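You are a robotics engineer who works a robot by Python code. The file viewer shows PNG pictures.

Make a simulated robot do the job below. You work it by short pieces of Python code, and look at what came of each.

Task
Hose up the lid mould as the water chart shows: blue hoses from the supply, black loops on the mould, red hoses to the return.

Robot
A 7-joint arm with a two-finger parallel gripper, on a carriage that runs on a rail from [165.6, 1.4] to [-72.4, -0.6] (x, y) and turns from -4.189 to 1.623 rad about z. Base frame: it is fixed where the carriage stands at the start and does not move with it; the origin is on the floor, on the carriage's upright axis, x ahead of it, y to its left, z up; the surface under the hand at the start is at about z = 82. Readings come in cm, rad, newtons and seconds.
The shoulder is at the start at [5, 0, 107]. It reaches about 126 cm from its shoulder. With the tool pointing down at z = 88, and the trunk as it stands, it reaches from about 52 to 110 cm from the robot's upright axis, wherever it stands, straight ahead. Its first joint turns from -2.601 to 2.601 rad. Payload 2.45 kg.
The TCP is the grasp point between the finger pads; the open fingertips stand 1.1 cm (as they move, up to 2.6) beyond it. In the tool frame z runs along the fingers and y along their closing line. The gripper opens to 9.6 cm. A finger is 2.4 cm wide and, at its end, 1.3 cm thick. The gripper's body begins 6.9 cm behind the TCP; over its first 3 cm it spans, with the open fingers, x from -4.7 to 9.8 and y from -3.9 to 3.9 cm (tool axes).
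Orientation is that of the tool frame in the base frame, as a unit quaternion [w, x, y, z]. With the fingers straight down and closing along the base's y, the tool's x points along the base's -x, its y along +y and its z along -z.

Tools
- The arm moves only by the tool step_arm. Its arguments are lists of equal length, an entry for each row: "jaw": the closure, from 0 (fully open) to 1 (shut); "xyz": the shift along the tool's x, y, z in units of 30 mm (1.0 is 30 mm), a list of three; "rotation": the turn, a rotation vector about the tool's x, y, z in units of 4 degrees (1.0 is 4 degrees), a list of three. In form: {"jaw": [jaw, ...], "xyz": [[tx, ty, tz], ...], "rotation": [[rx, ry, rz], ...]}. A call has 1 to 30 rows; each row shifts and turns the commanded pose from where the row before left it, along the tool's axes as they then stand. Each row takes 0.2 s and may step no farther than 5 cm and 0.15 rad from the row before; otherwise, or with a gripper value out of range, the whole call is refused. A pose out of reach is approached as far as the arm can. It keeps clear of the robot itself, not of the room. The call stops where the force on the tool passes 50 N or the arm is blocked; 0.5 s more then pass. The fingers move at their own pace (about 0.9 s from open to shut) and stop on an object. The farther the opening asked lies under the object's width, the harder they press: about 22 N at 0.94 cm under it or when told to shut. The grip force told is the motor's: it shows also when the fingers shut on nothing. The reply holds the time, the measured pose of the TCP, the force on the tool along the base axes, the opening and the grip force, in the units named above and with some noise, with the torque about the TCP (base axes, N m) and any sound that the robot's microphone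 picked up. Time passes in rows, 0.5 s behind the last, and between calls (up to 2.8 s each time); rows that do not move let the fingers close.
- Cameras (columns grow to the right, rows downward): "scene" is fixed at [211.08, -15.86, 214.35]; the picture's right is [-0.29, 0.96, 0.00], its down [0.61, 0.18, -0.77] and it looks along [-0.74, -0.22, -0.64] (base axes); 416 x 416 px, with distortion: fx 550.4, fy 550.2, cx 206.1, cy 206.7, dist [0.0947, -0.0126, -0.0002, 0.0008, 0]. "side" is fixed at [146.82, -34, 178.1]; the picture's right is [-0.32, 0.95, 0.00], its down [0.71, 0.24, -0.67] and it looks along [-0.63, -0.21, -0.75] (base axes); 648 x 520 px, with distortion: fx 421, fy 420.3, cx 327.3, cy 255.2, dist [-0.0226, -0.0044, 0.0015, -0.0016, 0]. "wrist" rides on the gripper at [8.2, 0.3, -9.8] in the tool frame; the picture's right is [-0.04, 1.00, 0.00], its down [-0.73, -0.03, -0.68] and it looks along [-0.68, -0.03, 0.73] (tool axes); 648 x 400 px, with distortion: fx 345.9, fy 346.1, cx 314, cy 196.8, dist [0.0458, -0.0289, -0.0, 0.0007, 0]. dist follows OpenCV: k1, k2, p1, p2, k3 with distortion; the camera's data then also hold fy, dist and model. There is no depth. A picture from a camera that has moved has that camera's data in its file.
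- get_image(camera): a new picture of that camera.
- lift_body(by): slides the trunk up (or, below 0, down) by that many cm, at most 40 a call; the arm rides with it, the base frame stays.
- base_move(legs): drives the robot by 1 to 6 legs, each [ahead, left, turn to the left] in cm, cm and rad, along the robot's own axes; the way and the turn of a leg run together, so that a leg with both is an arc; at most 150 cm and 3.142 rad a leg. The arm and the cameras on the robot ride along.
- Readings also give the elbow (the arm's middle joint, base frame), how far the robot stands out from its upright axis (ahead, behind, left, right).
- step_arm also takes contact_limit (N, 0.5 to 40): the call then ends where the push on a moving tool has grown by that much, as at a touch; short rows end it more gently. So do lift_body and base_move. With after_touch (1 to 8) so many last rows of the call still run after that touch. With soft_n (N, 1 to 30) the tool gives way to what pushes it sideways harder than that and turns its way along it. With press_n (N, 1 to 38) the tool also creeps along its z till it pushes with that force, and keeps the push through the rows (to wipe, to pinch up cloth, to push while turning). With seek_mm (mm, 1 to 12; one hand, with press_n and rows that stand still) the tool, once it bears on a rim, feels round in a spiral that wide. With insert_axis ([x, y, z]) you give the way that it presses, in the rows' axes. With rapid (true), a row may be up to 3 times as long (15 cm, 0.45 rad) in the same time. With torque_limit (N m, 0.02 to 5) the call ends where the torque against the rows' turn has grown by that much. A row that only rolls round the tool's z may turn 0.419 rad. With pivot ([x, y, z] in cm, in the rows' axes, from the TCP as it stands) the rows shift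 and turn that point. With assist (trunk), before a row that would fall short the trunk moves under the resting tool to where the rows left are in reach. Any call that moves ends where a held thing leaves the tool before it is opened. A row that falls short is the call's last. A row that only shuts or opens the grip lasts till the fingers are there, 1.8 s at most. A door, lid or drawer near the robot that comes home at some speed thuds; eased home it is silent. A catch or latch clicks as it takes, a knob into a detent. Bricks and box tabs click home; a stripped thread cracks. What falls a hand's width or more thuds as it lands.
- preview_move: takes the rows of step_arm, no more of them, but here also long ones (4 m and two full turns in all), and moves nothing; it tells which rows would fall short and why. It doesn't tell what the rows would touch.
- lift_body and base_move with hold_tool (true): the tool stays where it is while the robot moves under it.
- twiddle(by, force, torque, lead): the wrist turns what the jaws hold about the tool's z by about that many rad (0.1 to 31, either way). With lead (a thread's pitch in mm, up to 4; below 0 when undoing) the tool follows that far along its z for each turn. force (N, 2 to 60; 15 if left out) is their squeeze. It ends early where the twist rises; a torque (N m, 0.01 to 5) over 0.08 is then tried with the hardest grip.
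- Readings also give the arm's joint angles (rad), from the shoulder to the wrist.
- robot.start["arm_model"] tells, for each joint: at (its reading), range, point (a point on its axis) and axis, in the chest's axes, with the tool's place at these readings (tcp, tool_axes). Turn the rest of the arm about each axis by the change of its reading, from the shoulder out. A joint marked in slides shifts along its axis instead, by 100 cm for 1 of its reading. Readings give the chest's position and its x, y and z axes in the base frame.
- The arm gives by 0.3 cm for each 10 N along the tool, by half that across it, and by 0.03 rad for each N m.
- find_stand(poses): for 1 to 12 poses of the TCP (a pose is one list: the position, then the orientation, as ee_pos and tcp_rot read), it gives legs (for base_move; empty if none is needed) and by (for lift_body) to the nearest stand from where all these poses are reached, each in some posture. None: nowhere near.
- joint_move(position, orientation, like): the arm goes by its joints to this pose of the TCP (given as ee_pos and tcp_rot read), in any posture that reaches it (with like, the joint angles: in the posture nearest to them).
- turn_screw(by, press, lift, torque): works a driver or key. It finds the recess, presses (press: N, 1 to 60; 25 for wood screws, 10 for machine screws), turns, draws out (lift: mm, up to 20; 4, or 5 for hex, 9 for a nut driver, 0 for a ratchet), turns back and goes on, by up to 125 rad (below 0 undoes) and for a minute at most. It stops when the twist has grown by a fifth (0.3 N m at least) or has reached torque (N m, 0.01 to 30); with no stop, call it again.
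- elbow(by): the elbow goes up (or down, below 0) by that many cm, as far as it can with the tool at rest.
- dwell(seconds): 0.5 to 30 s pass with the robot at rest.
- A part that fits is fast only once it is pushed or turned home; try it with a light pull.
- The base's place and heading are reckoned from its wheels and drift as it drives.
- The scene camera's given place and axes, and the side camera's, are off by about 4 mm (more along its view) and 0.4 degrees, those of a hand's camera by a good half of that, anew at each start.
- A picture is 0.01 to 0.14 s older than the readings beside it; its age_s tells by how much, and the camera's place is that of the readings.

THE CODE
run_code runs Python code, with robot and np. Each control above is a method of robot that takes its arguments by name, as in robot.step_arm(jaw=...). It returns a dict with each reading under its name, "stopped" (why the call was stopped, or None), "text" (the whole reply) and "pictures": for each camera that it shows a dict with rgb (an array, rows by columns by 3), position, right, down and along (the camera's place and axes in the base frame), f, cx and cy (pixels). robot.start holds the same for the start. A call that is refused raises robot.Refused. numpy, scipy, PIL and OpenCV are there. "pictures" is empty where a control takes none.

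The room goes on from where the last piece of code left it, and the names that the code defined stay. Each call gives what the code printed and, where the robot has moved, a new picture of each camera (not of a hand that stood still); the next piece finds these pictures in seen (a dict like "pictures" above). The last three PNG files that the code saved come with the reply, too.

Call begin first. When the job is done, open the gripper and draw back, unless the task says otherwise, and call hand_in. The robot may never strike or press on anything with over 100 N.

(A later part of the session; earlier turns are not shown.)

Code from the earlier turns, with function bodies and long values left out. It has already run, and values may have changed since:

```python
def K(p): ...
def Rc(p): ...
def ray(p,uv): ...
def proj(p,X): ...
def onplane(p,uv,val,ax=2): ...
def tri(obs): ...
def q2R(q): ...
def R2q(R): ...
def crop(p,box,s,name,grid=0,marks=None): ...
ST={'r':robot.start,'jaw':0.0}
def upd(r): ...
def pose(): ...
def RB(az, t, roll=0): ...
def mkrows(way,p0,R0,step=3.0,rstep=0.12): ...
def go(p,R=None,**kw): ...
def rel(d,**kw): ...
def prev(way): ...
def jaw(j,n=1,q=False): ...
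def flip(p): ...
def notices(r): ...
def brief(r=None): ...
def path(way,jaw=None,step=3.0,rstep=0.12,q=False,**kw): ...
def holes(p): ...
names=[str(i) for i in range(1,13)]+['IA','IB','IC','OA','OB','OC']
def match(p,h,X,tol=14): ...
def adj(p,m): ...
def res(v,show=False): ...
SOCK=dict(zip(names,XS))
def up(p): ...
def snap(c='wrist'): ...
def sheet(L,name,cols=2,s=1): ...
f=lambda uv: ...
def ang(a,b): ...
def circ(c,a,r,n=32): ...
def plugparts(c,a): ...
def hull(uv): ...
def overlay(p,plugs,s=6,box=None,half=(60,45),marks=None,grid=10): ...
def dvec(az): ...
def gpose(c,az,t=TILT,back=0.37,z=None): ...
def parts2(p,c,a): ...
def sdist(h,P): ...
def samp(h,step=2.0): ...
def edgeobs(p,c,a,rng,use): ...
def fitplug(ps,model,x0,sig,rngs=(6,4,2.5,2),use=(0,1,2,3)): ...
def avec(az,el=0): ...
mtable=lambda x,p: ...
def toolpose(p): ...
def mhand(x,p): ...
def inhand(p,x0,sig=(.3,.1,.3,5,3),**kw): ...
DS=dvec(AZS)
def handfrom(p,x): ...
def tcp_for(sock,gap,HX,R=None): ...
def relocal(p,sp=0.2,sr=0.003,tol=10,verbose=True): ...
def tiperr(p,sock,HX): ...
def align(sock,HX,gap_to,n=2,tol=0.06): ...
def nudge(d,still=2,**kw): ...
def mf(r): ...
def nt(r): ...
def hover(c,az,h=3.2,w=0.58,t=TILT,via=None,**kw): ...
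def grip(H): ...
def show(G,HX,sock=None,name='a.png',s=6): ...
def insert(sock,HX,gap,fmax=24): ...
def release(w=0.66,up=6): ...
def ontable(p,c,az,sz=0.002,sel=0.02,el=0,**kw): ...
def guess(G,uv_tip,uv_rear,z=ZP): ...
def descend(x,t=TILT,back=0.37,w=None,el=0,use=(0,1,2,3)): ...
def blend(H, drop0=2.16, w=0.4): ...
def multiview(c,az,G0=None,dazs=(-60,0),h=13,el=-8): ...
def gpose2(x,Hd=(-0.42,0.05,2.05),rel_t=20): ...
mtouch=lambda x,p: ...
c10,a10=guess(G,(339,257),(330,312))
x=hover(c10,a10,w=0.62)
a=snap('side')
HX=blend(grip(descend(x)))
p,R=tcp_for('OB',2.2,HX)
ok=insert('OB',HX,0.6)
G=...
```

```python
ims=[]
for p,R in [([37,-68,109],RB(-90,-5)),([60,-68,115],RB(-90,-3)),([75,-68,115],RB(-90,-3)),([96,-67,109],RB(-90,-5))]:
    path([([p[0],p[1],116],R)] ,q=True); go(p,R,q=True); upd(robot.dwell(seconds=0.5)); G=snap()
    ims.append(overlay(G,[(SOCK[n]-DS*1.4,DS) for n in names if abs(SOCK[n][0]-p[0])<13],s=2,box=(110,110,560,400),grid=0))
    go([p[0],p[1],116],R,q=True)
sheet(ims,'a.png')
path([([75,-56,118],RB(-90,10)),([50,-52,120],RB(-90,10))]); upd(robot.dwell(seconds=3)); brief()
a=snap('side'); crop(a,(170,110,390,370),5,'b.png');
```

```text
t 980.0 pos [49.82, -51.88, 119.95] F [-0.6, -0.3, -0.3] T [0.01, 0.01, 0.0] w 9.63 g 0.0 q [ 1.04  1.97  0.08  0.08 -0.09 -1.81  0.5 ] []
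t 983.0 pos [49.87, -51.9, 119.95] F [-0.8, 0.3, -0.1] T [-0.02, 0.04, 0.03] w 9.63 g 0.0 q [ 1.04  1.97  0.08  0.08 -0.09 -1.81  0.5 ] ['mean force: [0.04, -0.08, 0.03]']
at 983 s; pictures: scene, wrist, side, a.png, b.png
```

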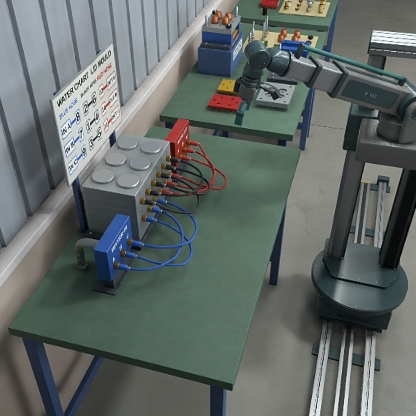

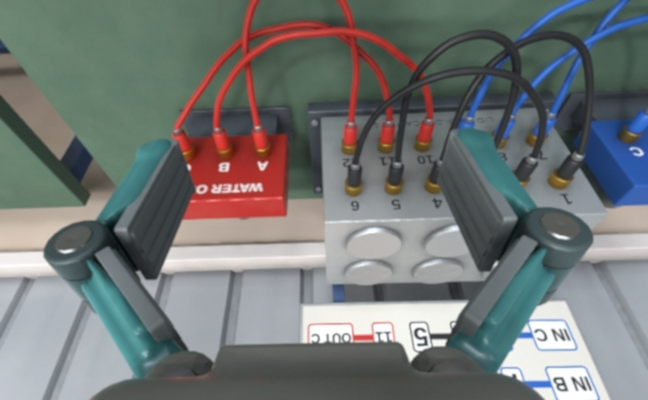

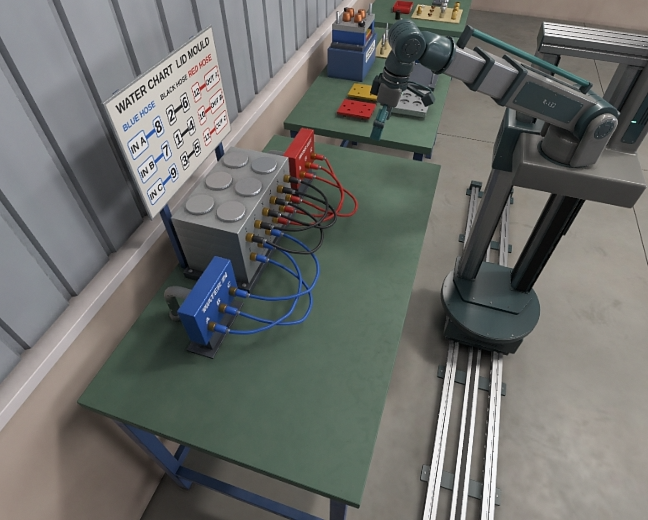

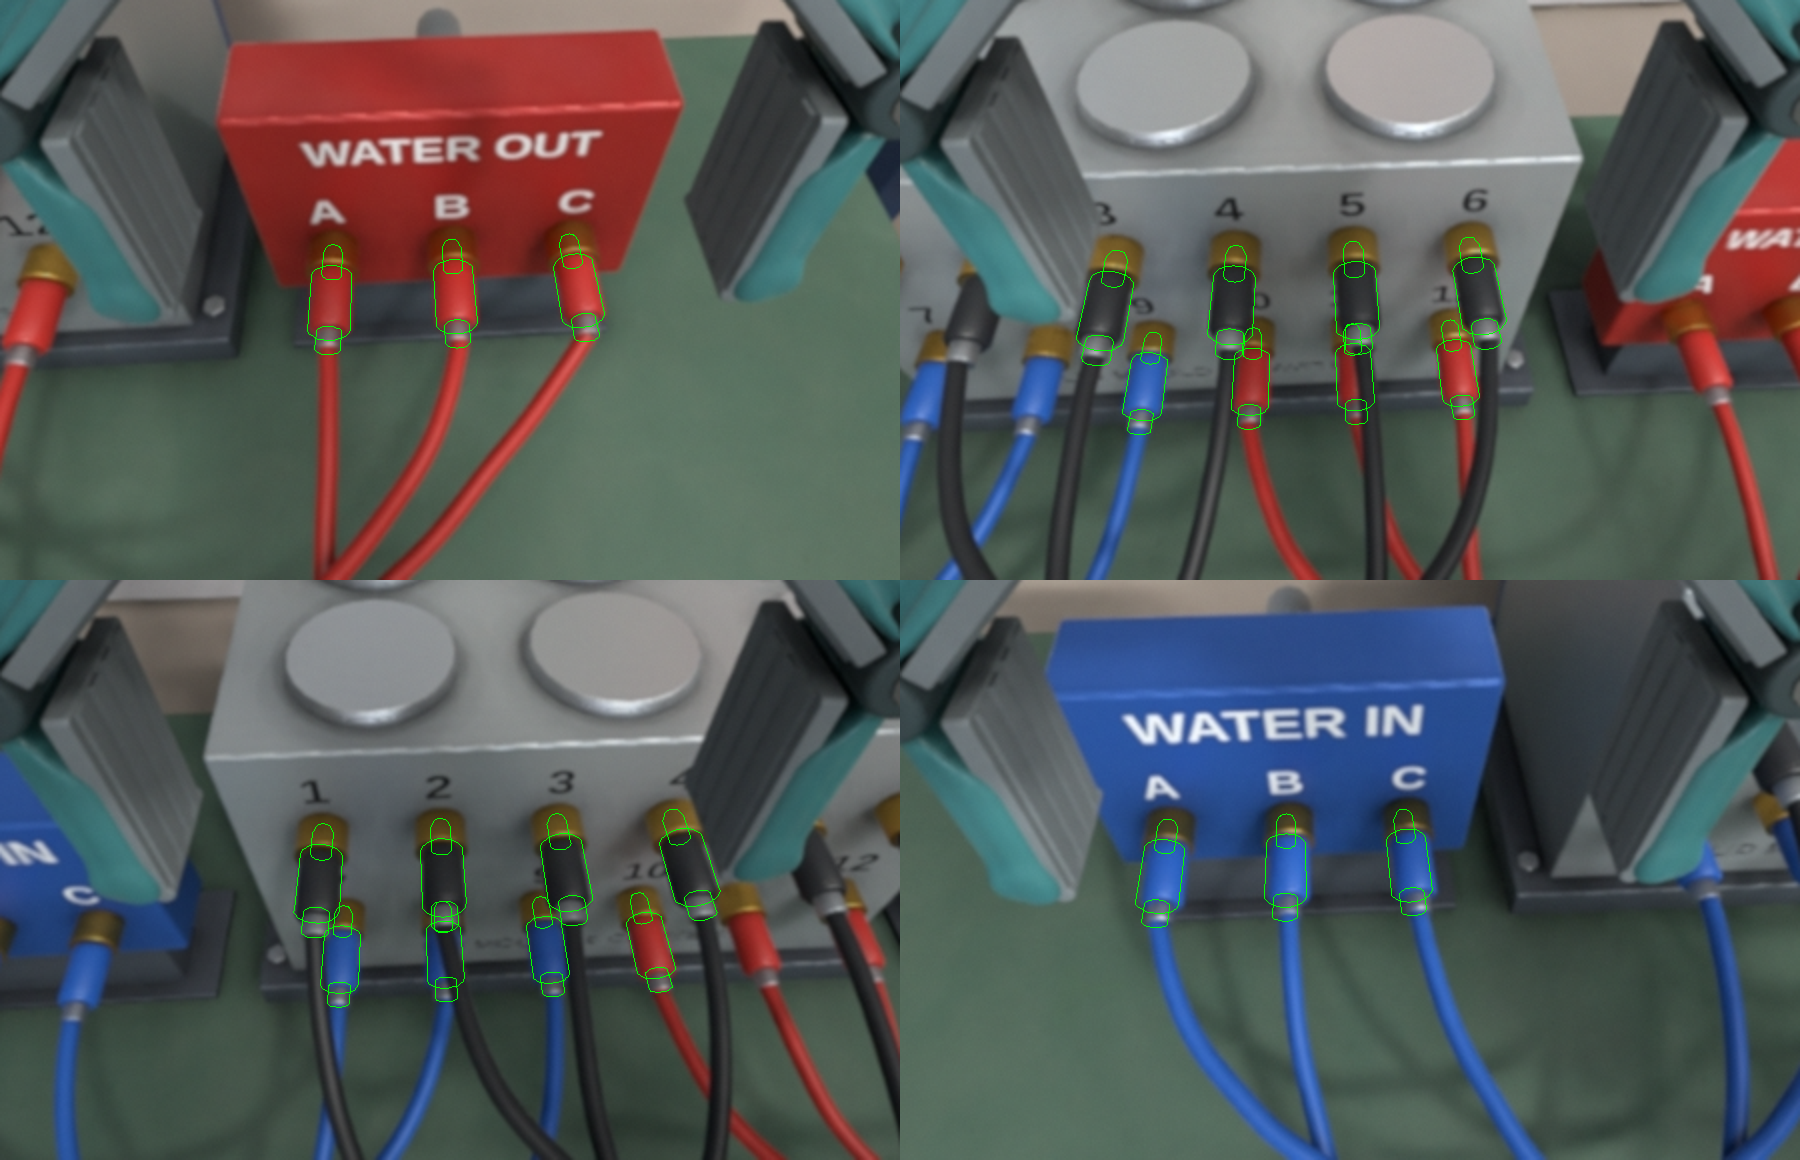

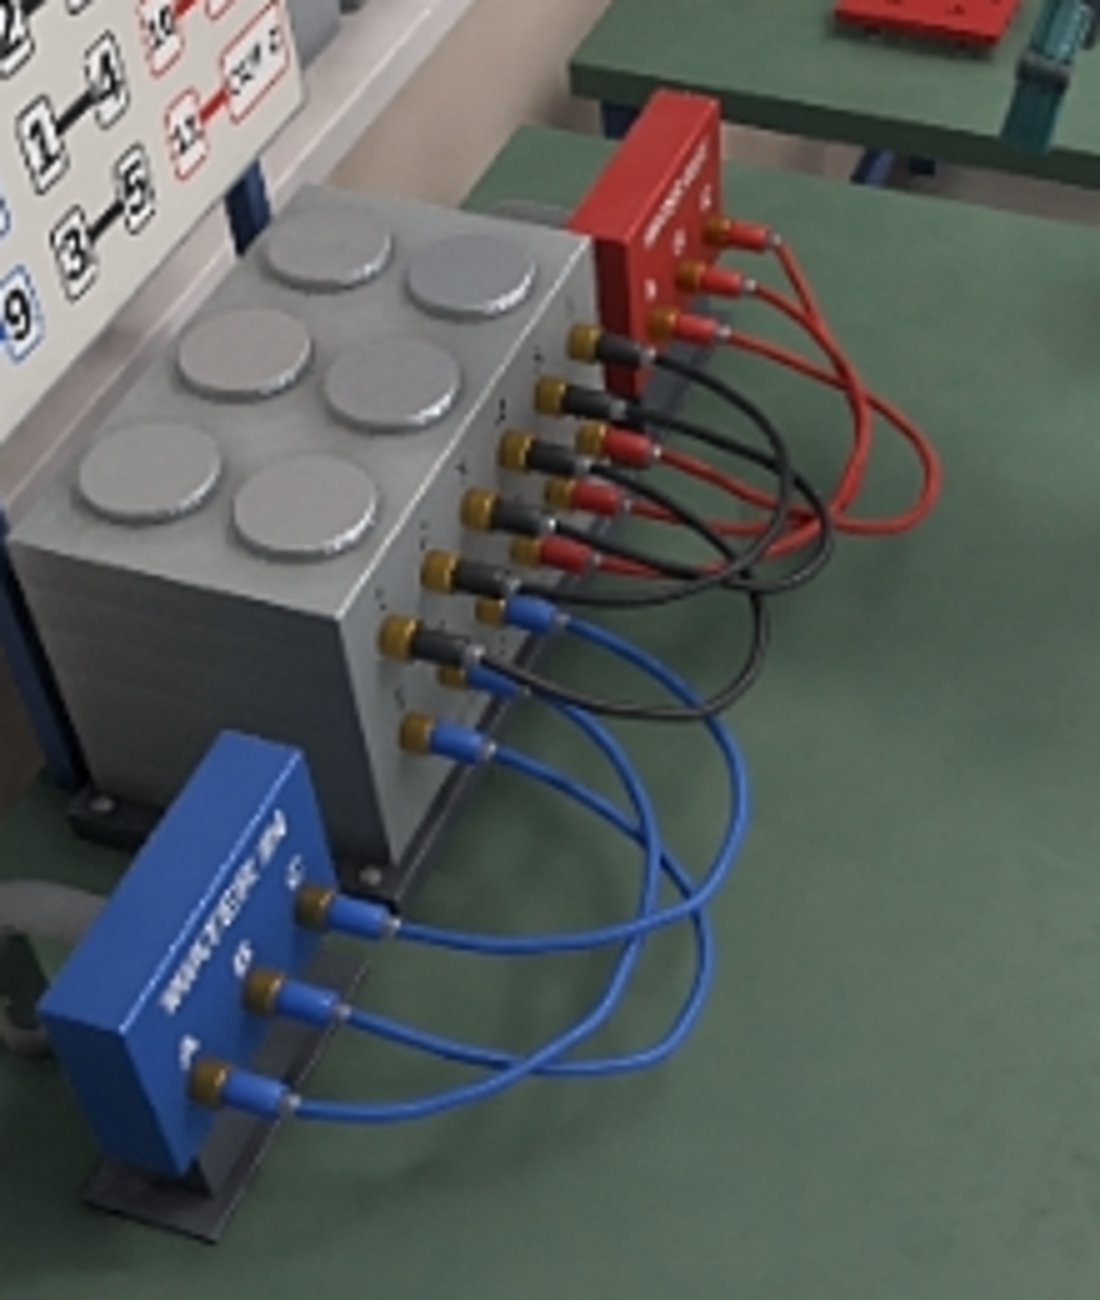

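Request:
hand_in()

```text
Handed in.
```

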